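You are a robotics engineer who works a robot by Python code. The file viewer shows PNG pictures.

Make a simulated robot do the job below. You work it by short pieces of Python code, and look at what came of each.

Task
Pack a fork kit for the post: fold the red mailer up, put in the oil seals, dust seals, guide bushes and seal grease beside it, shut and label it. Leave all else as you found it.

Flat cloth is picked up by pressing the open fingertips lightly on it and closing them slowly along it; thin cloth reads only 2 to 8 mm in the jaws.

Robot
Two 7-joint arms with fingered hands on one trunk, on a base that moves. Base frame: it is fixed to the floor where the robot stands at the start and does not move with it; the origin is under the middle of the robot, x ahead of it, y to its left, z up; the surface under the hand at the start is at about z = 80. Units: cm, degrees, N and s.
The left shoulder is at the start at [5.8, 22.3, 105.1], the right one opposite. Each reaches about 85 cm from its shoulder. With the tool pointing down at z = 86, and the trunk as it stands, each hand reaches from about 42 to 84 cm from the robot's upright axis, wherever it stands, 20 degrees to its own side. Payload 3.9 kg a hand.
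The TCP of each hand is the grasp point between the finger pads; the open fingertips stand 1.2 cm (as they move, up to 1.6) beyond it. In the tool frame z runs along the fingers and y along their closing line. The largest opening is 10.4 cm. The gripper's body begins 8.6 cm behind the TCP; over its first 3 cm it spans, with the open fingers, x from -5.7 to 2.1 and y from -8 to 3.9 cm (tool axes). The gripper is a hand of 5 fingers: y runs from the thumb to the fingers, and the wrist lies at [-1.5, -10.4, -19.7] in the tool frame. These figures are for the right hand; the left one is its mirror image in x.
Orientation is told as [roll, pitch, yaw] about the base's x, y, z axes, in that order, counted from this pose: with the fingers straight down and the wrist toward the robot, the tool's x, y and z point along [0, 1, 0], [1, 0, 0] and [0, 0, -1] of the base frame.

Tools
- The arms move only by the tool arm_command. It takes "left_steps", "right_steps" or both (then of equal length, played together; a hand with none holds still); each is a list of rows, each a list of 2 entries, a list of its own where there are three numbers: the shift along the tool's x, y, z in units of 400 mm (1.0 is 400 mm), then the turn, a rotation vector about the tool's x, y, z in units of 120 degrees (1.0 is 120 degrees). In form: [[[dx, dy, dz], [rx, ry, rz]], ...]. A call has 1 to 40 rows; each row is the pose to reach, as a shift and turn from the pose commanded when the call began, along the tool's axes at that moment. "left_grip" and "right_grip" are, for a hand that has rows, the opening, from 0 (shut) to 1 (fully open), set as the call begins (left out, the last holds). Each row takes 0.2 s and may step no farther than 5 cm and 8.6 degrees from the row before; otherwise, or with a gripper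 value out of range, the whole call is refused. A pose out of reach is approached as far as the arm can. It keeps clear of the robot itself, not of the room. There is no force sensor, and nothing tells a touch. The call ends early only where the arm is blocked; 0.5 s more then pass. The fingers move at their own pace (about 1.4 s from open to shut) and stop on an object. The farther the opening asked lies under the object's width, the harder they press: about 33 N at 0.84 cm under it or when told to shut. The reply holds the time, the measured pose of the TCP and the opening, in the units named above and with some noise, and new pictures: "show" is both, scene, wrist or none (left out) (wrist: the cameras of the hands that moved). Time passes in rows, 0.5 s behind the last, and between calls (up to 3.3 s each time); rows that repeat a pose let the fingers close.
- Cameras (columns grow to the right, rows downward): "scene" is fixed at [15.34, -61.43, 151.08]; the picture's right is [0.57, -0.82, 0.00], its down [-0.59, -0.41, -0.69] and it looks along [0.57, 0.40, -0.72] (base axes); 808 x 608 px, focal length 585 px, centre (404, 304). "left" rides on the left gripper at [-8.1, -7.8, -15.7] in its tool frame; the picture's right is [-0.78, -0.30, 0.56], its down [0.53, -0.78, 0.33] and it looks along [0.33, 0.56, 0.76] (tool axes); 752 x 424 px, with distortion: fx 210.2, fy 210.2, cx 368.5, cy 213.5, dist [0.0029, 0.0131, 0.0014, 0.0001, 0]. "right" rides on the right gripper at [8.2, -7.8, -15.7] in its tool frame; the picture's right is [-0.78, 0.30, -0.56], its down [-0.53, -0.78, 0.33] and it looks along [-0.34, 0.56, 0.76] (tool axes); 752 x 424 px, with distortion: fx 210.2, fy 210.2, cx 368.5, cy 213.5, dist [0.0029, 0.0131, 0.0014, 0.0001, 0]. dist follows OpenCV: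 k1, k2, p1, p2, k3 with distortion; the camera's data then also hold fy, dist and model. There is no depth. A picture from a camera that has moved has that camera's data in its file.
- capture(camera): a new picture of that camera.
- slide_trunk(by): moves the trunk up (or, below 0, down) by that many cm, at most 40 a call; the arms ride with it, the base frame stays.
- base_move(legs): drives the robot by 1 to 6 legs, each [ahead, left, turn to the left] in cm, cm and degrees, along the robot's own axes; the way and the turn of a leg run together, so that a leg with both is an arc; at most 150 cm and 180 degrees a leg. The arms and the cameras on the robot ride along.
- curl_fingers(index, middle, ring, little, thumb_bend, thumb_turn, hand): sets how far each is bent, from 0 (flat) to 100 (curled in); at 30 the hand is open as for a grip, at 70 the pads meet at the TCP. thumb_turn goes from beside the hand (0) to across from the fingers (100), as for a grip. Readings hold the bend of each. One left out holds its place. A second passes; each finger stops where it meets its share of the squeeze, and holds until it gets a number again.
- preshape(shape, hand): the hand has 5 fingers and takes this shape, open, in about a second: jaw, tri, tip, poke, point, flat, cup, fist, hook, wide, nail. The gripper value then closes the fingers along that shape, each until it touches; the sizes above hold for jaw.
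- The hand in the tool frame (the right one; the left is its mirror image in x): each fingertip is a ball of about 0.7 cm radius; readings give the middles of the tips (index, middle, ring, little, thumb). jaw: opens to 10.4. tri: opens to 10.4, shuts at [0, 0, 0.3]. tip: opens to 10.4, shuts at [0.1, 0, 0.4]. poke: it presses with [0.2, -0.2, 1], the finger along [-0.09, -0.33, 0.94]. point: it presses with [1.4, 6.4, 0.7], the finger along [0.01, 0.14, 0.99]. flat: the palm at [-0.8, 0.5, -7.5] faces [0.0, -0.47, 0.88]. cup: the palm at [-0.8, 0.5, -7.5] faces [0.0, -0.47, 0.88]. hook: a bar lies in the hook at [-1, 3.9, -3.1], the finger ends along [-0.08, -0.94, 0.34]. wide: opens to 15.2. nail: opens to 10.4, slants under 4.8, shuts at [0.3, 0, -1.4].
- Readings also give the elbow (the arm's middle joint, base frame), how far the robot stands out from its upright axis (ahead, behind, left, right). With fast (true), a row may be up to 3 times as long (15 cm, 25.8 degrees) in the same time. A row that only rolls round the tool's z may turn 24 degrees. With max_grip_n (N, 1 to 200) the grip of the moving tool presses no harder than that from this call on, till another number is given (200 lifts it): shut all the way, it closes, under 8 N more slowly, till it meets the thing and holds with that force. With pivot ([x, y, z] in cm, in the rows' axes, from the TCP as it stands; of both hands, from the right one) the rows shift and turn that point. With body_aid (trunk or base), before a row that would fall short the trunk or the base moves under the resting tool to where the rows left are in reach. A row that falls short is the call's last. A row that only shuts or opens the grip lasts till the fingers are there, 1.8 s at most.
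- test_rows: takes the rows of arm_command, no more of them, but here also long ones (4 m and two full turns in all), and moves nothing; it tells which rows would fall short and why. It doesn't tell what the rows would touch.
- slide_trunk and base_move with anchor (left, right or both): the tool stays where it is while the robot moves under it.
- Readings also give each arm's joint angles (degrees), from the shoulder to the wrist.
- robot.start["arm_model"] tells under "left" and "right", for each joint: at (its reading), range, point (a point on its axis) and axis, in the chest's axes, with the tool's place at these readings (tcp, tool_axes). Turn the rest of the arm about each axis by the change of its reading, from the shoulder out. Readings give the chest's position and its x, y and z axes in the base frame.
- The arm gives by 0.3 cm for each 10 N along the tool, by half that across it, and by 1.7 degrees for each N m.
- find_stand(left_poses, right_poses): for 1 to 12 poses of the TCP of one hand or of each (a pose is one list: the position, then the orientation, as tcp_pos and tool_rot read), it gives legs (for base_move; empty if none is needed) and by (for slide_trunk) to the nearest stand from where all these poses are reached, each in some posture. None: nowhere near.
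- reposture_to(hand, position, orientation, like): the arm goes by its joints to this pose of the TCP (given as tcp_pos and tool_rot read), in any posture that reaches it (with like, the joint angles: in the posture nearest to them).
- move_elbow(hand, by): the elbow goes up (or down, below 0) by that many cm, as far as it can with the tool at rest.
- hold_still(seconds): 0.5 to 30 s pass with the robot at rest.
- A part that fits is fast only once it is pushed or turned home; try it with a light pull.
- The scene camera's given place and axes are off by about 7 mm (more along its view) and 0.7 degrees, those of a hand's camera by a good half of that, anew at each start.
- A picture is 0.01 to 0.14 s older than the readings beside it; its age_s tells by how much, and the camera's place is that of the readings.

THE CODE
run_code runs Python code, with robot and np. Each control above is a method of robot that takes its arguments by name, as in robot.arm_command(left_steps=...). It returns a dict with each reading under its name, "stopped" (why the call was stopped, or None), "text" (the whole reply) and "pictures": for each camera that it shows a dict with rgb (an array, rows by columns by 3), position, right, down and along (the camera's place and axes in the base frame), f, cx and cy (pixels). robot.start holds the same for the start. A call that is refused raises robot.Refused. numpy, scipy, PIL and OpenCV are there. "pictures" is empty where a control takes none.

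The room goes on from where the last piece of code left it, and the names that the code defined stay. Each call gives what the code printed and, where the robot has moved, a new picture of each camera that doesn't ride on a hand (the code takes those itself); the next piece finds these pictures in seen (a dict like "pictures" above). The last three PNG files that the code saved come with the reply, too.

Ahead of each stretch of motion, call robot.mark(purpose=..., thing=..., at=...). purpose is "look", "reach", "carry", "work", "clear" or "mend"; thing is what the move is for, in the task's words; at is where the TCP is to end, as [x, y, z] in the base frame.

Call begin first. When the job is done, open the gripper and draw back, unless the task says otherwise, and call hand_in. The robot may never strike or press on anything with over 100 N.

Request:
begin()

```text
The code runs in /workdir/runs/start0.
clock: 0.0
left_tcp_pos: [49.33, -10.15, 100.03]
left_tool_rot: [0.1, 0.2, 0.1]
left_opening: 10.36
left_shape: jaw
left_bend: [30.0, 30.0, 30.0, 30.0, 30.0, 97.0]
left_fingertips: [[-0.64, 5.8, 0.31], [1.09, 5.89, 0.42], [2.83, 5.98, 0.02], [4.3, 5.64, -1.9], [-0.04, -5.89, 0.19]]
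left_joint angles: [96.9, -4.4, -60.5, 90.3, 45.6, -115.1, 73.4]
left_elbow: [38.39, 18.24, 104.41]
right_tcp_pos: [41.75, -44.69, 92.32]
right_tool_rot: [0.1, 0.1, 0.2]
right_opening: 10.37
right_shape: jaw
right_bend: [30.0, 30.0, 30.0, 30.0, 30.0, 97.0]
right_fingertips: [[0.54, 5.75, 0.35], [-1.02, 5.93, 0.38], [-2.84, 5.97, -0.05], [-4.3, 5.72, -1.83], [-0.02, -5.87, 0.2]]
right_joint angles: [30.6, 117.5, -26.9, 119.2, 97.0, -39.8, 23.0]
right_elbow: [2.21, -51.93, 119.21]
trunk travel left (down, up): [-17.5, 21.6]
robot x, y, heading: [-0.12, -0.06, -0.1]
stands out: [57.0, 42.4, 28.0, 59.3]
chest position: [1.96, -0.39, 106.11]
chest axes: [[0.9858, 0.0004, -0.1677], [0.0, 1.0, 0.0025], [0.1677, -0.0025, 0.9858]]
at 0 s; pictures: scene
```

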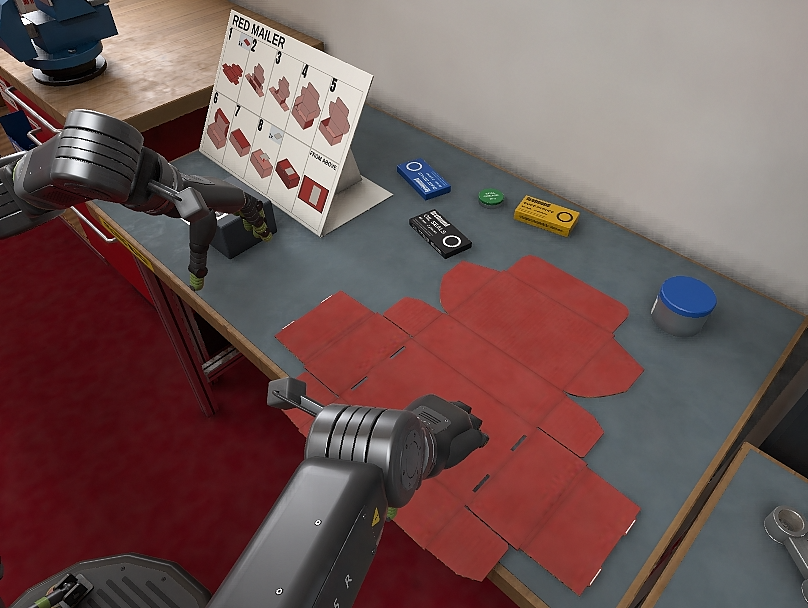

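```python
import numpy as np, cv2
from PIL import Image
print(robot.start.keys())
print(robot.start['arm_model'])
pics={}
for c in ['scene','left','right']:
    r=robot.capture(camera=c)
    p=r['pictures'][c]; pics[c]=p
    print({k:v for k,v in p.items() if k!='rgb'})
    Image.fromarray(p['rgb']).resize((p['rgb'].shape[1]*2,p['rgb'].shape[0]*2),Image.LANCZOS).save(f'{c}0.png')
print(r['text'])
```

```text
dict_keys(['stopped', 'text', 'clock', 'left_tcp_pos', 'left_tool_rot', 'left_opening', 'left_shape', 'left_bend', 'left_fingertips', 'left_joint angles', 'left_elbow', 'right_tcp_pos', 'right_tool_rot', 'right_opening', 'right_shape', 'right_bend', 'right_fingertips', 'right_joint angles', 'right_elbow', 'trunk travel left (down, up)', 'robot x, y, heading', 'stands out', 'chest position', 'chest axes', 'pictures', 'arm_model'])
{'left': {'at': [96.92, -4.36, -60.48, 90.34, 45.56, -115.12, 73.44], 'range': [[-66.0, 170.0], [-23.0, 147.0], [-147.0, 147.0], [2.0, 144.0], [-164.0, 164.0], [-115.0, 115.0], [-172.0, 172.0]], 'point': [[3.94, 15.62, -0.39], [3.94, 22.57, -0.4], [13.67, 21.82, 0.79], [36.11, 18.34, 4.55], [36.81, 9.8, 9.46], [34.1, -8.01, 19.38], [38.1, -8.03, 15.61]], 'axis': [[-0.0004, -1.0, 0.0025], [-0.1217, 0.0025, 0.9926], [-0.9897, 0.0762, -0.1216], [0.0685, -0.4934, -0.8671], [0.132, 0.866, -0.4824], [-0.6581, -0.2874, -0.6959], [-0.7272, 0.003, 0.6864]], 'slides': [False, False, False, False, False, False, False], 'tcp': [47.7, -9.59, 1.69], 'tool_axes': [[0.0005, 1.0, -0.0038], [0.9858, 0.0001, 0.1677], [0.1677, -0.0038, -0.9858]]}, 'right': {'at': [30.56, 117.5, -26.95, 119.23, 97.0, -39.78, 22.99], 'range': [[-66.0, 170.0], [-23.0, 147.0], [-147.0, 147.0], [2.0, 144.0], [-164.0, 164.0], [-115.0, 115.0], [-172.0, 172.0]], 'point': [[3.92, -15.09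, -0.31], [3.92, -22.04, -0.29], [1.61, -30.75, 3.63], [-1.86, -51.48, 13.01], [8.0, -50.82, 12.85], [27.81, -45.68, 10.79], [31.81, -45.69, 7.02]], 'axis': [[-0.0004, -1.0, 0.0025], [-0.8604, -0.0009, -0.5095], [-0.2357, -0.8859, 0.3996], [-0.0128, 0.4139, 0.9102], [0.9631, 0.2499, -0.1001], [0.2685, -0.9192, 0.288], [0.7273, -0.0026, -0.6863]], 'slides': [False, False, False, False, False, False, False], 'tcp': [41.41, -44.25, -6.91], 'tool_axes': [[-0.0004, 1.0, -0.0042], [0.9858, 0.0011, 0.1678], [0.1678, -0.0041, -0.9858]]}}
{'position': array([ 15.34, -61.43, 151.08]), 'right': array([ 0.5742, -0.8187,  0.    ]), 'down': array([-0.5913, -0.4147, -0.6917]), 'along': array([ 0.5663,  0.3972, -0.7222]), 'f': 585.1, 'cx': 404.0, 'cy': 304.0, 'age_s': 0.033}
{'position': array([ 41.68, -18.3 , 115.82]), 'right': array([-0.2969, -0.7753, -0.5575]), 'down': array([-0.777 ,  0.5355, -0.3308]), 'along': array([ 0.5551,  0.335 , -0.7613]), 'f': 210.2, 'cx': 368.5, 'cy': 213.5, 'fy': 210.2, 'dist': array([0.0029, 0.0131, 0.0014, 0.0001, 0.    ]), 'model': 'radial', 'age_s': 0.018}
{'position': array([ 33.94, -36.51, 108.18]), 'right': array([ 0.2979, -0.7763,  0.5555]), 'down': array([-0.7761, -0.5358, -0.3326]), 'along': array([ 0.5558, -0.3321, -0.7621]), 'f': 210.2, 'cx': 368.5, 'cy': 213.5, 'fy': 210.2, 'dist': array([0.0029, 0.0131, 0.0014, 0.0001, 0.    ]), 'model': 'radial', 'age_s': 0.019}
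taken
at 0 s; pictures: scene0.png, left0.png, right0.png
```

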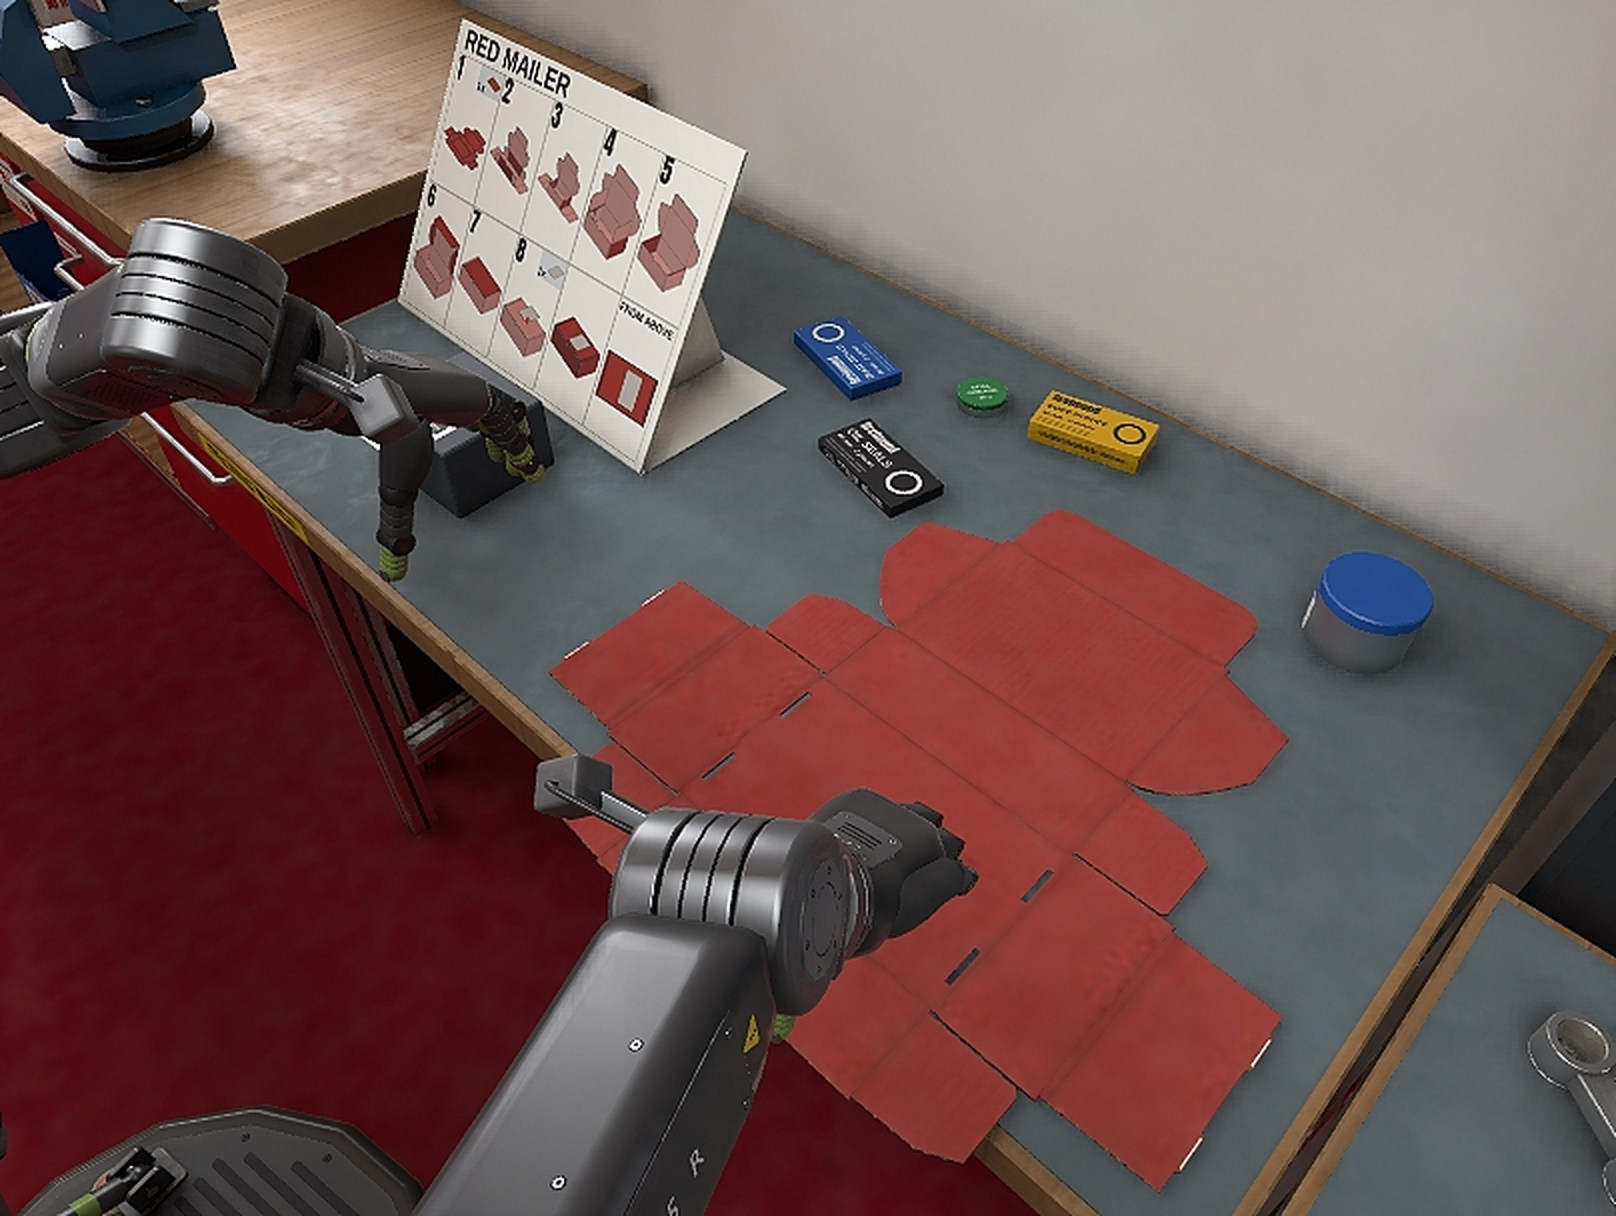

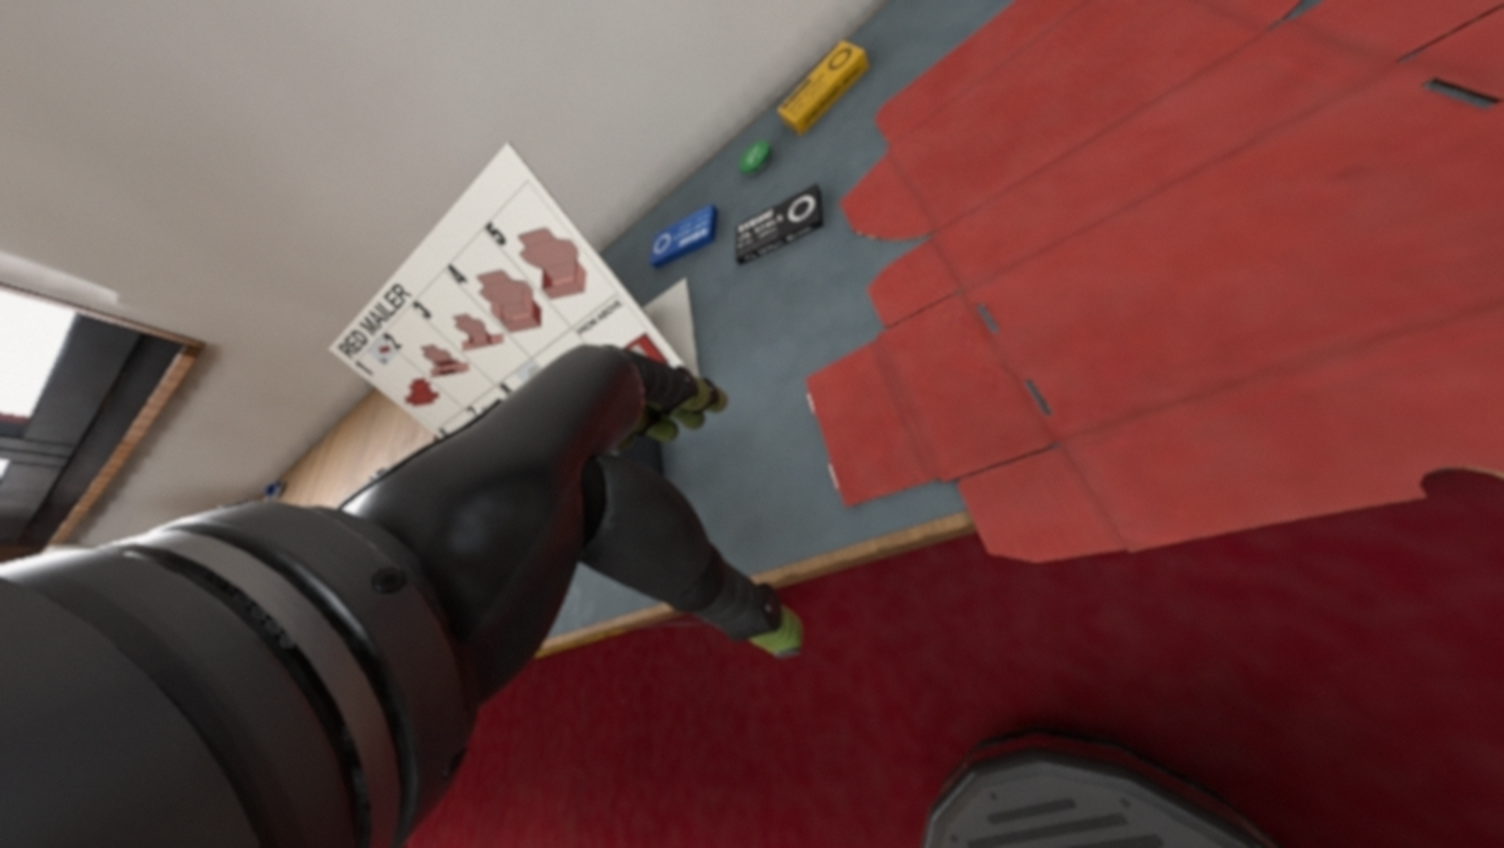

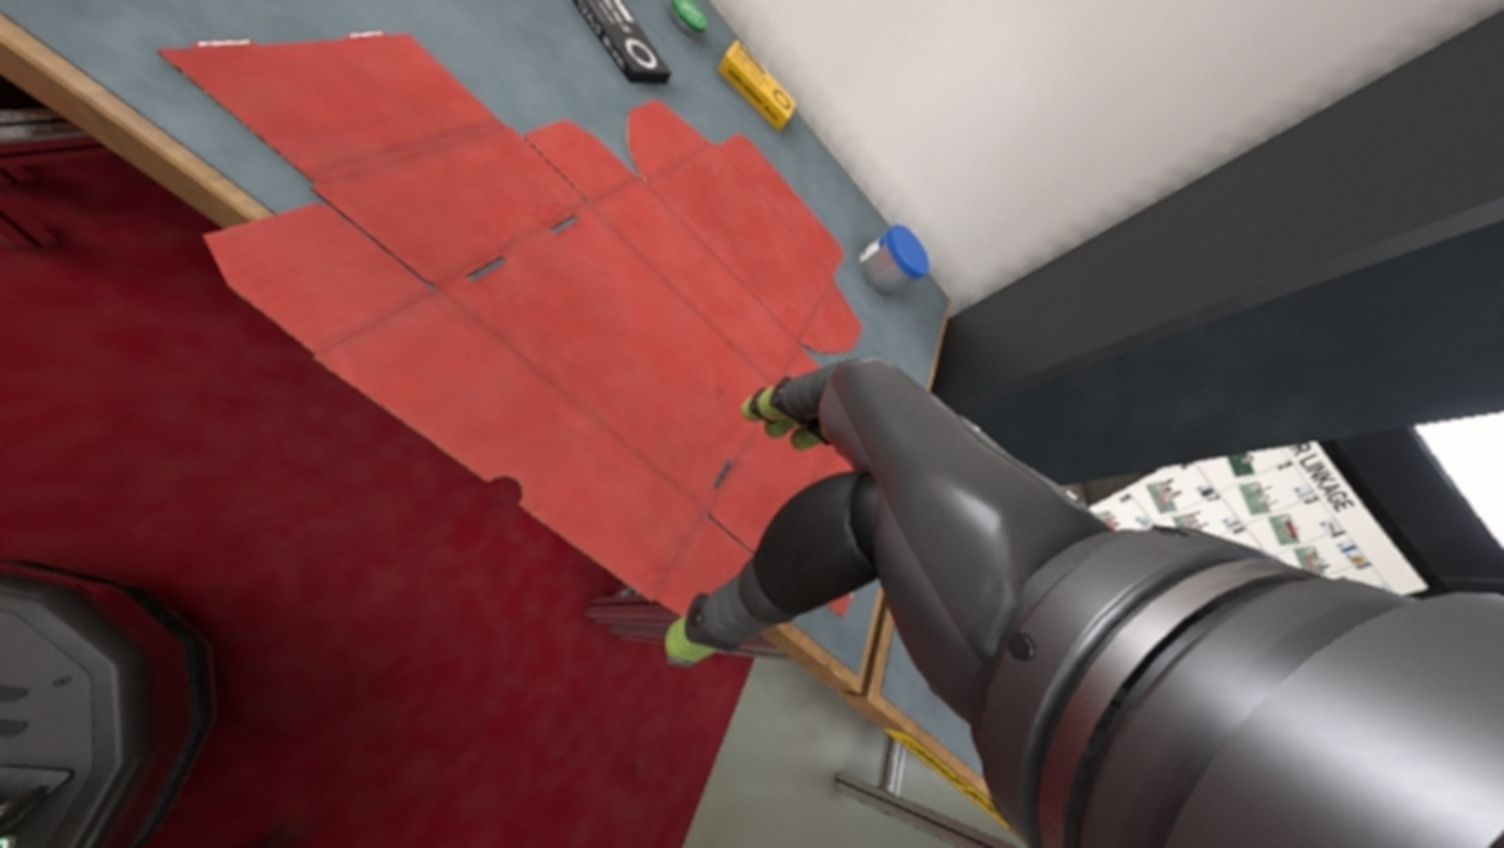

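```python
def avg(c,n=6):
    ps=[robot.capture(camera=c)['pictures'][c] for _ in range(n)]
    p=dict(ps[-1]); p['rgb']=np.mean([q['rgb'].astype(float) for q in ps],0).round().astype(np.uint8)
    for k in ['position','right','down','along']:
        p[k]=np.mean([q[k] for q in ps],0)
    return p
P0={c:avg(c,8) for c in ['scene','left','right']}
def ray(p,u,v):
    if 'dist' in p:
        K=np.array([[p['f'],0,p['cx']],[0,p['fy'],p['cy']],[0,0,1]])
        x,y=cv2.undistortPoints(np.array([[[u,v]]],float),K,np.array(p['dist']))[0,0]
    else:
        x=(u-p['cx'])/p['f'];y=(v-p['cy'])/p['f']
    d=np.array(p['along'])+x*np.array(p['right'])+y*np.array(p['down'])
    return d/np.linalg.norm(d)
def onz(p,u,v,z):
    d=ray(p,u,v);o=np.array(p['position']);return o+d*(z-o[2])/d[2]
def proj(p,X):
    X=np.asarray(X,float);d=X-np.array(p['position'])
    z=d@np.array(p['along']);x=d@np.array(p['right'])/z;y=d@np.array(p['down'])/z
    if 'dist' in p:
        k1,k2,p1,p2,k3=p['dist'];r2=x*x+y*y;s=1+k1*r2+k2*r2*r2+k3*r2**3
        x,y=x*s+2*p1*x*y+p2*(r2+2*x*x),y*s+p1*(r2+2*y*y)+2*p2*x*y
    return np.stack([p['cx']+p['f']*x,p['cy']+p.get('fy',p['f'])*y],-1)
def tri(obs):
    A=np.zeros((3,3));b=np.zeros(3)
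    for p,u,v in obs:
        d=ray(p,u,v);M=np.eye(3)-np.outer(d,d);A+=M;b+=M@np.array(p['position'])
    X=np.linalg.solve(A,b)
    return X,[np.round(proj(p,X)-[u,v],1) for p,u,v in obs]
def top(p,z,x0=30,x1=100,y0=-80,y1=20,s=14,grid=True):
    xs=np.arange(x1,x0,-1/s);ys=np.arange(y1,y0,-1/s)
    Y,X=np.meshgrid(ys,xs);W=np.stack([X,Y,np.full_like(X,z)],-1)
    uv=proj(p,W).astype(np.float32)
    im=cv2.remap(p['rgb'],uv[...,0],uv[...,1],cv2.INTER_CUBIC)
    im[(W-p['position'])@p['along']<0]=0
    if grid:
        for x in range(int(np.ceil(x0/5))*5,int(x1)+1,5):
            r=int((x1-x)*s);cv2.putText(im,str(x),(2,r+4),0,.45,(255,255,0),1)
            for y in range(int(np.ceil(y0/5))*5,int(y1)+1,5):
                c=int((y1-y)*s);cv2.drawMarker(im,(c,r),(255,255,0),cv2.MARKER_CROSS,5,1)
        for y in range(int(np.ceil(y0/5))*5,int(y1)+1,5):
            cv2.putText(im,str(y),(int((y1-y)*s)-10,12),0,.45,(255,255,0),1)
    return im
def save(im,n): Image.fromarray(im).save(n)
src=np.float32([[231.5,10],[374,76],[321,237],[199,150]]);dst=np.float32([[0,0],[1600,0],[1600,1150],[0,1150]])
save(cv2.warpPerspective(P0['scene']['rgb'],cv2.getPerspectiveTransform(src,dst),(1600,1150),flags=cv2.INTER_CUBIC),'card.png')
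save(top(P0['scene'],80.2),'t1.png');save(top(P0['right'],80.2),'t2.png')
```

```text
at 0 s; pictures: card.png, t1.png, t2.png
```

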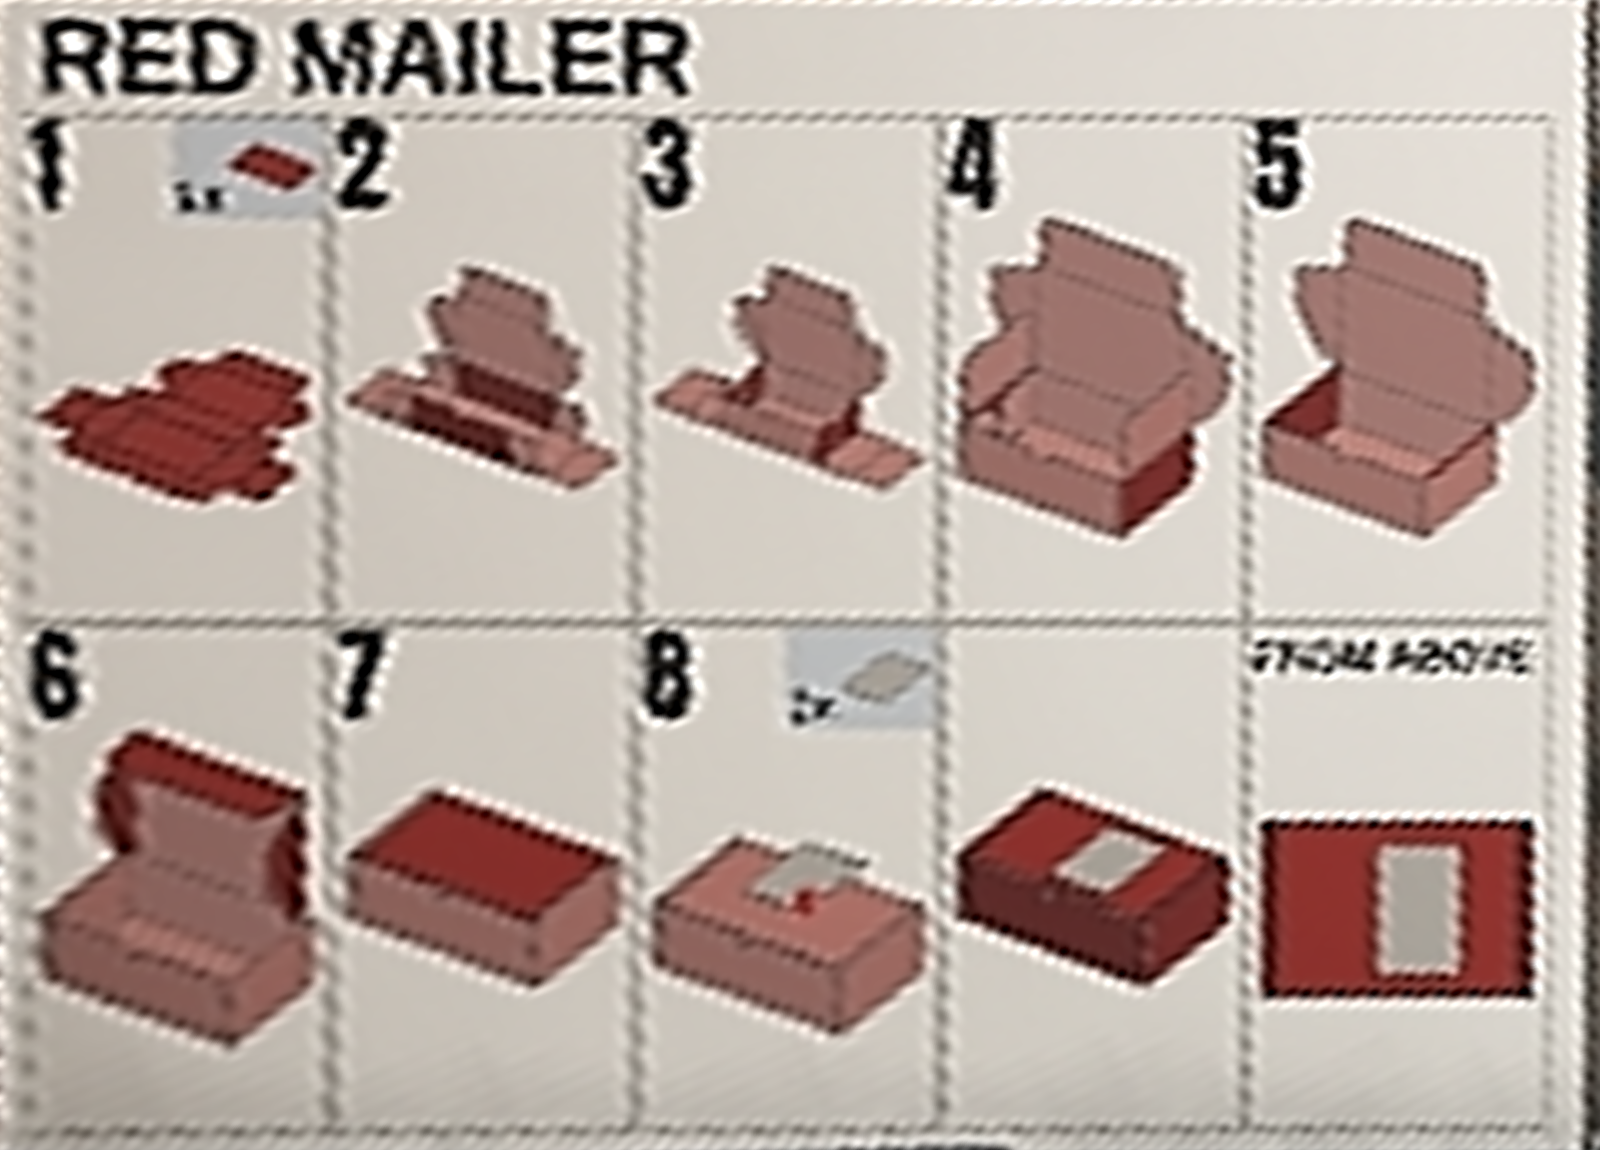

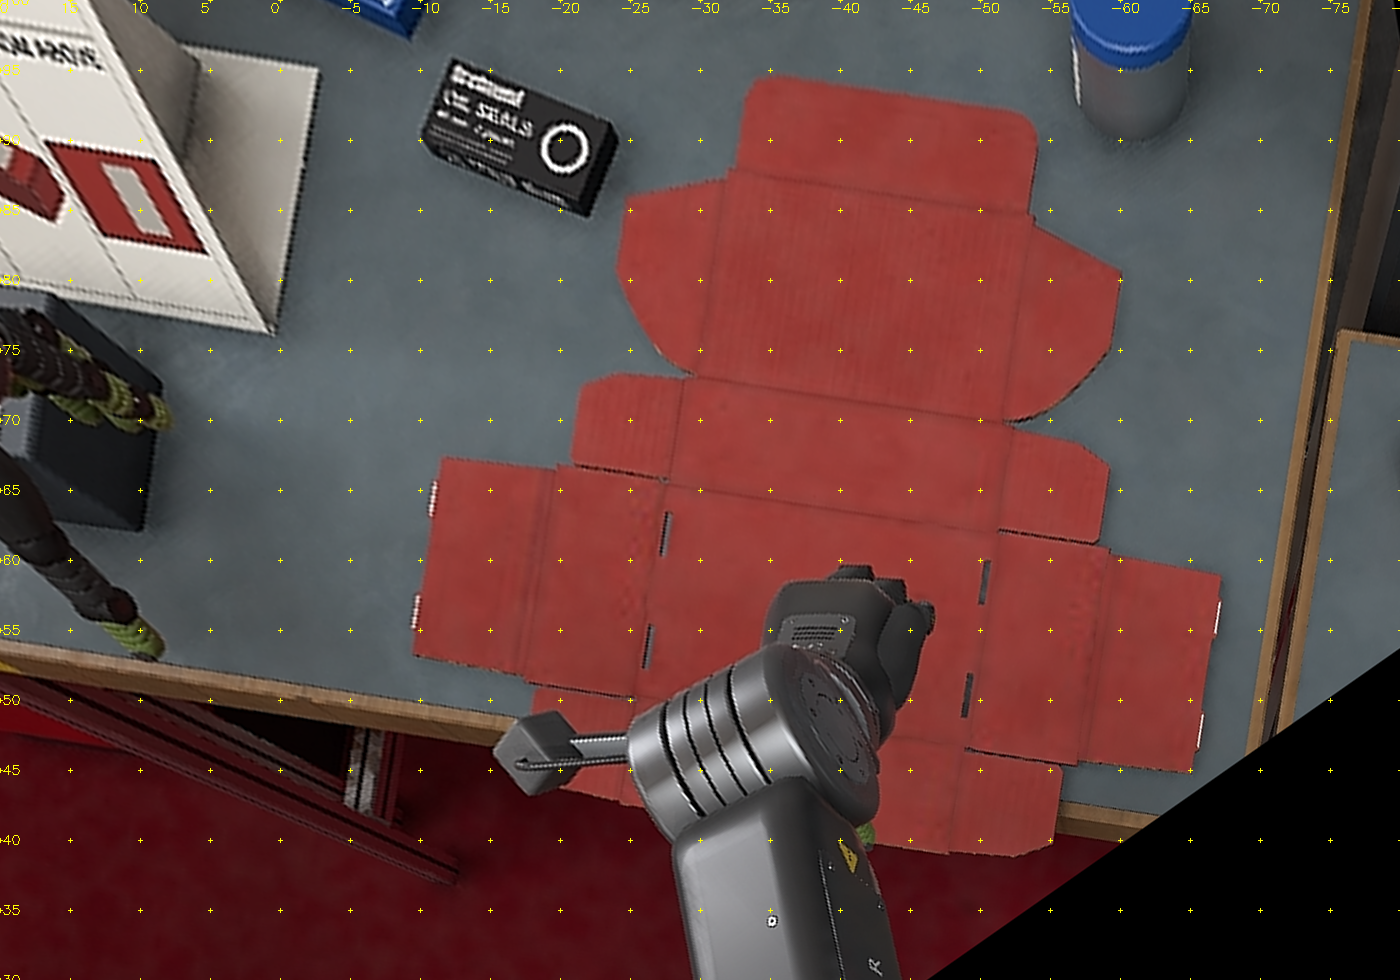

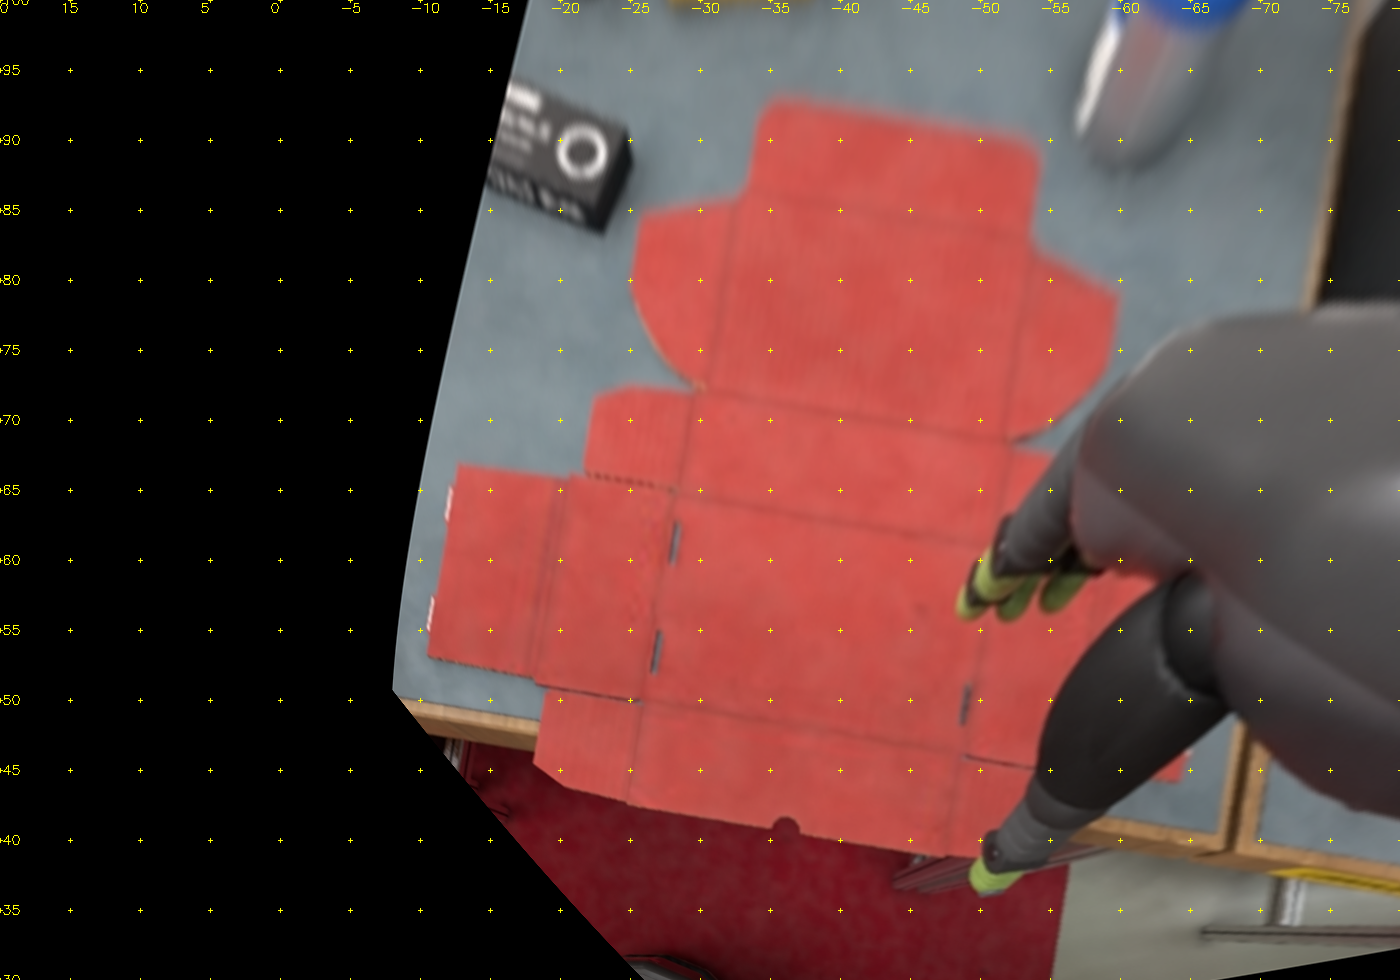

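```python
def crop(p,u0,v0,u1,v1,s=5,step=20,pts=None):
    im=cv2.resize(p['rgb'][v0:v1,u0:u1],None,fx=s,fy=s,interpolation=cv2.INTER_CUBIC)
    for u in range((u0//step+1)*step,u1,step):
        c=int((u-u0+.5)*s);cv2.line(im,(c,0),(c,8),(255,255,0),1);cv2.putText(im,str(u),(c-14,22),0,.45,(255,255,0),1)
    for v in range((v0//step+1)*step,v1,step):
        c=int((v-v0+.5)*s);cv2.line(im,(0,c),(8,c),(255,255,0),1);cv2.putText(im,str(v),(10,c+5),0,.45,(255,255,0),1)
    if pts is not None:
        for u,v in pts: cv2.circle(im,(int((u-u0+.5)*s),int((v-v0+.5)*s)),3,(0,255,255),-1)
    return im
save(crop(P0['scene'],260,240,520,440,6),'a.png')
save(crop(P0['scene'],400,380,660,608,6),'b.png')
save(crop(P0['scene'],380,140,600,280,7),'c.png')
```

```text
at 0 s; pictures: a.png, b.png, c.png
```

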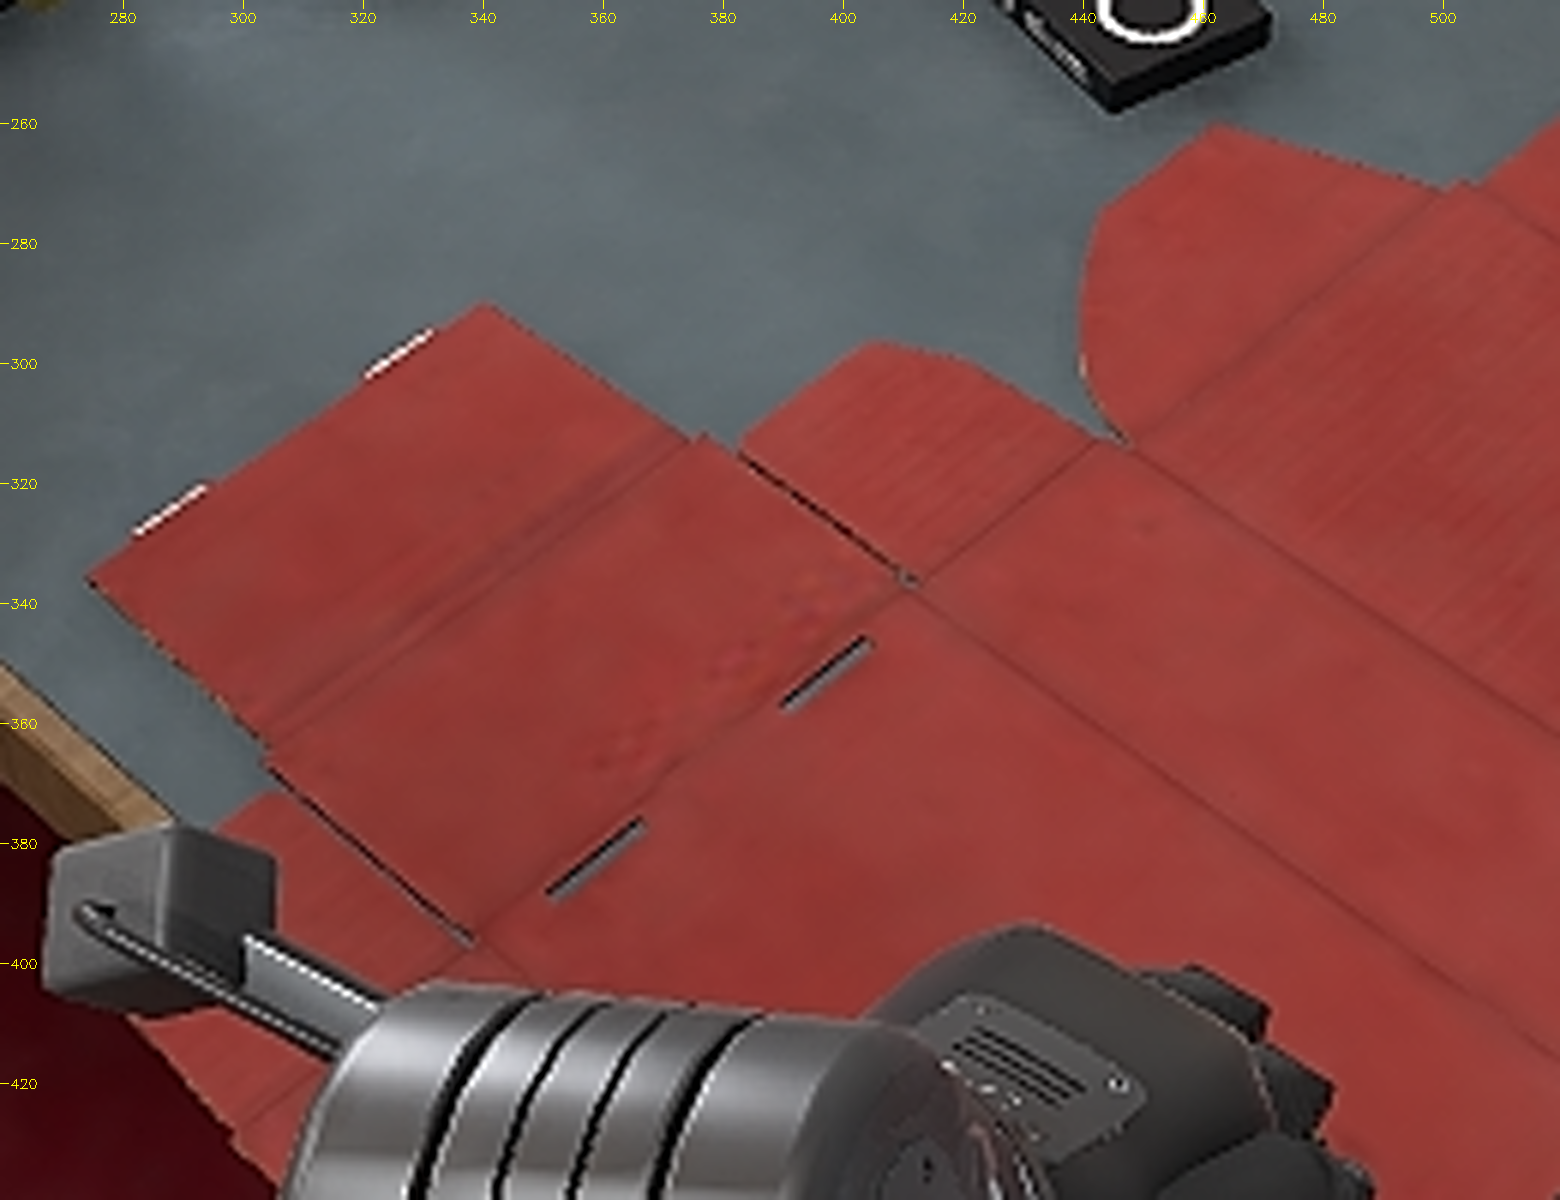

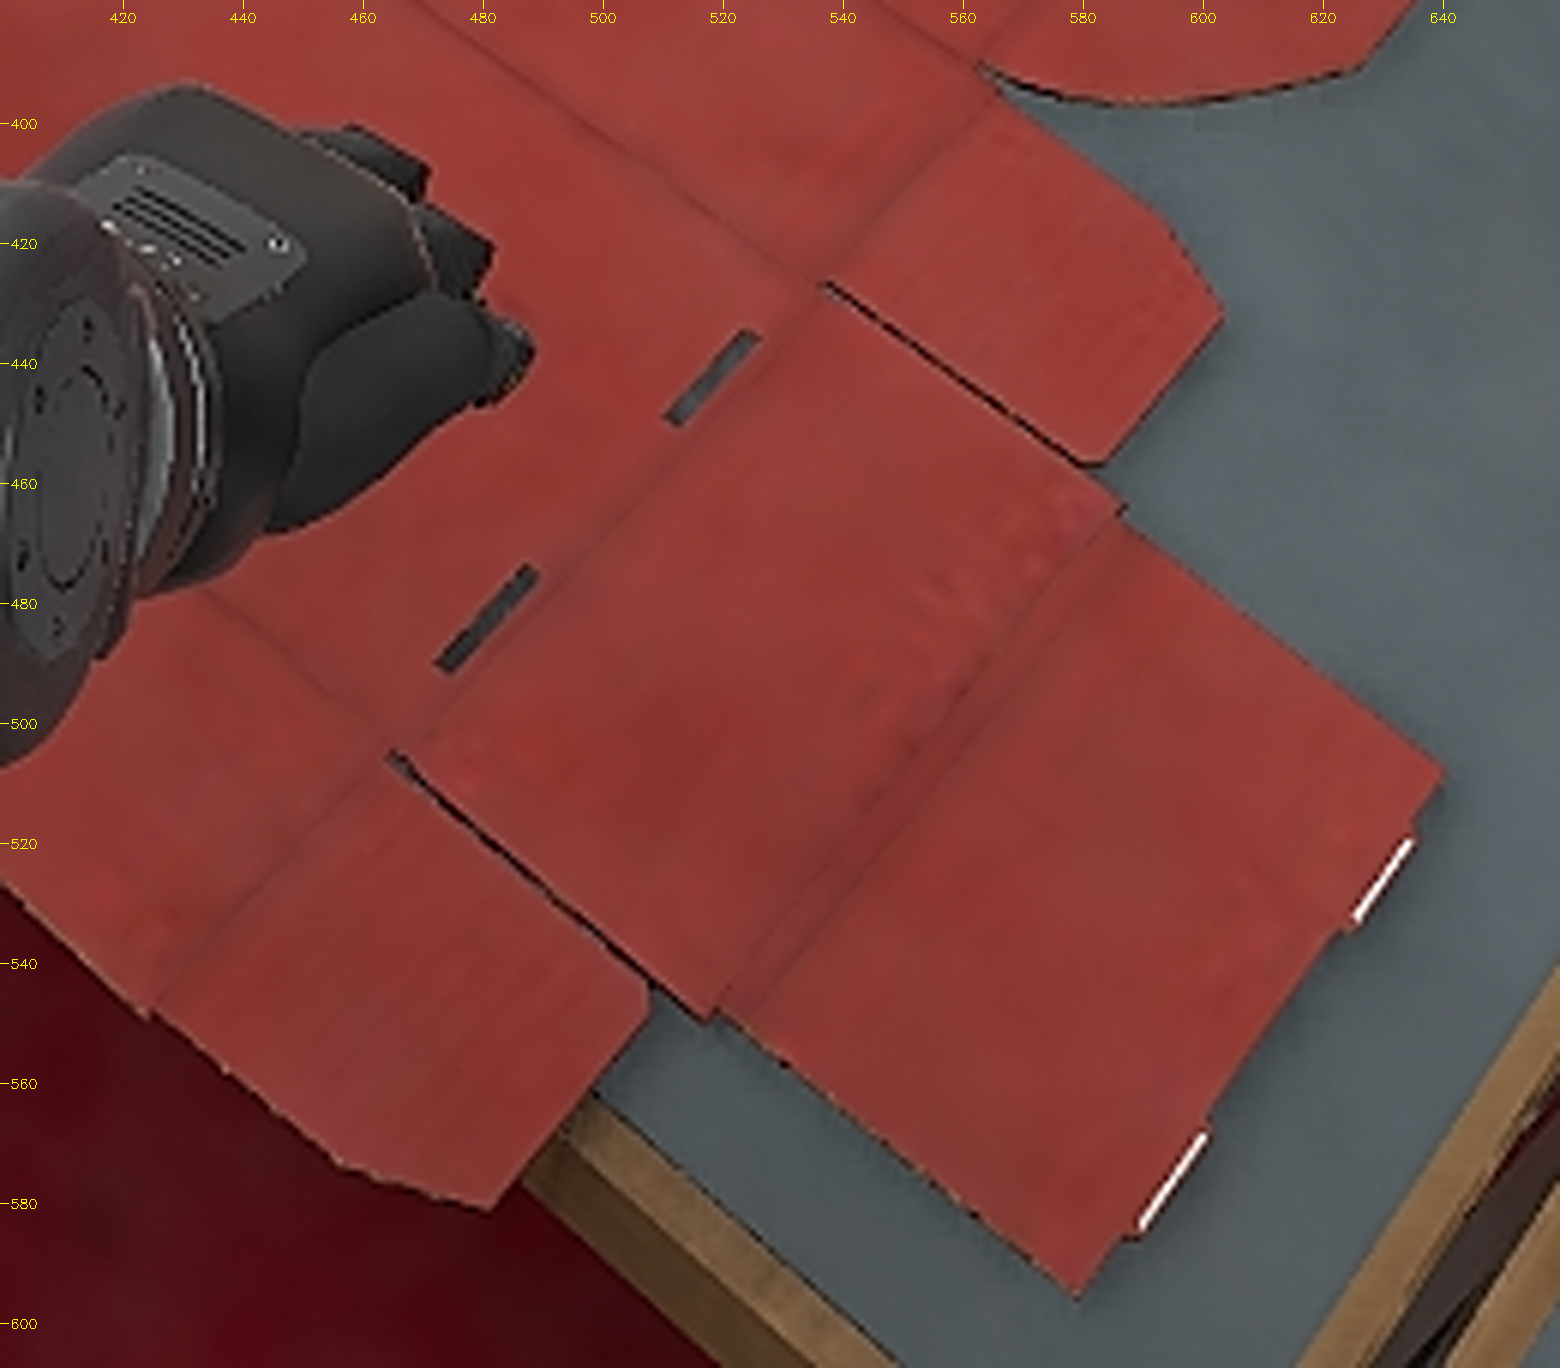

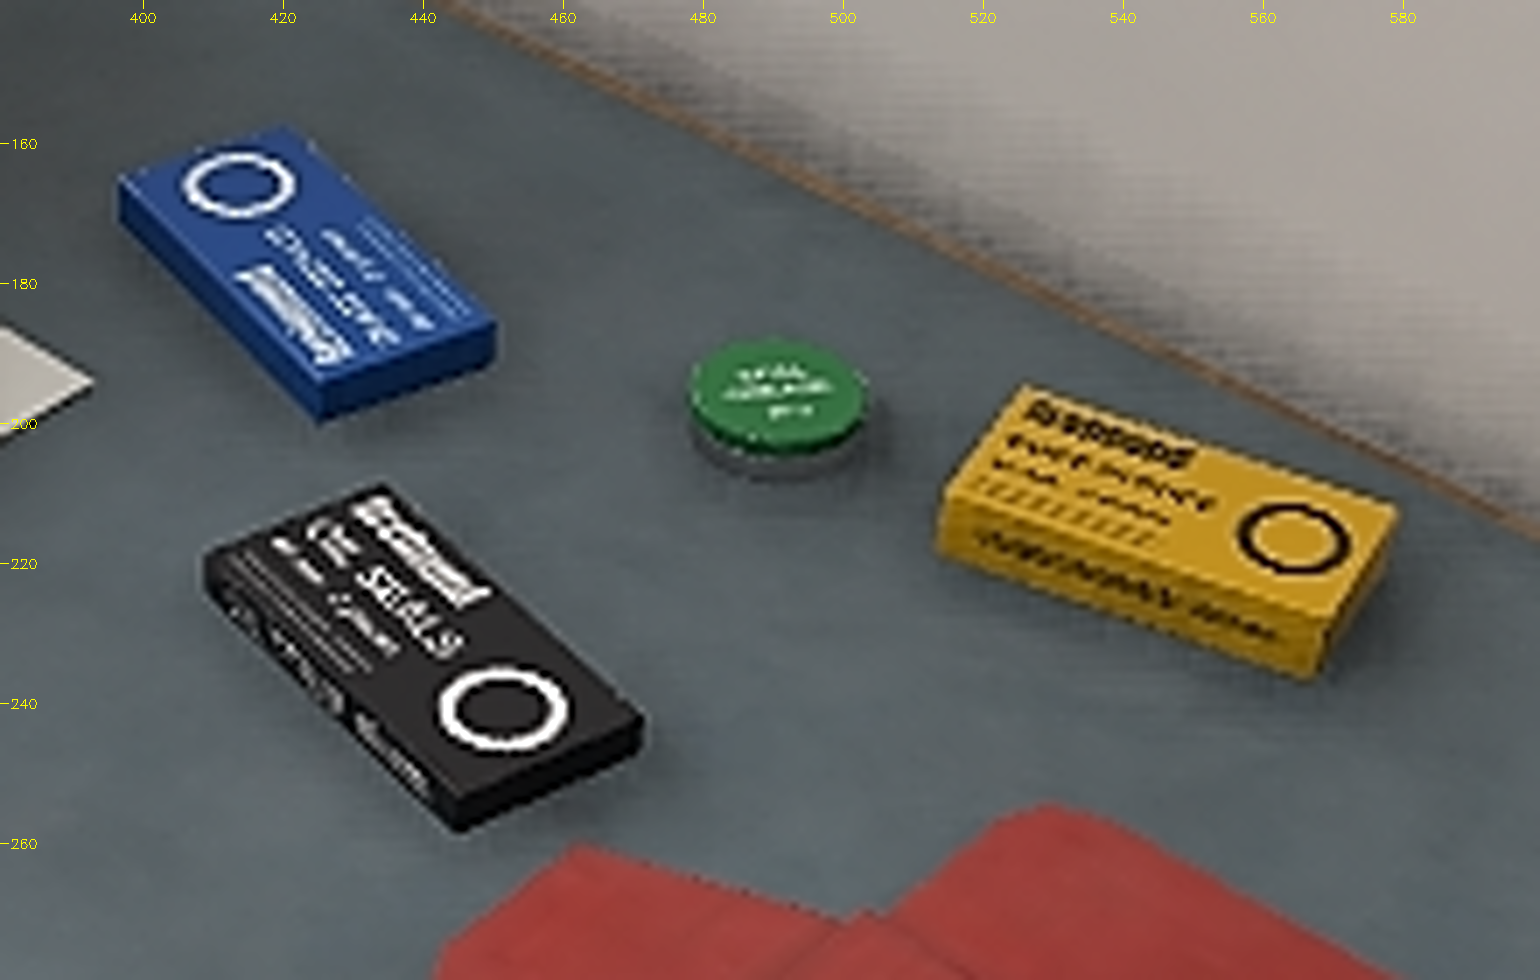

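```python
save(crop(P0['right'],60,0,330,200,6),'a.png')
save(crop(P0['right'],230,30,490,345,5),'b.png')
save(crop(P0['left'],380,0,752,340,4),'c.png')
```

```text
at 0 s; pictures: a.png, b.png, c.png
```

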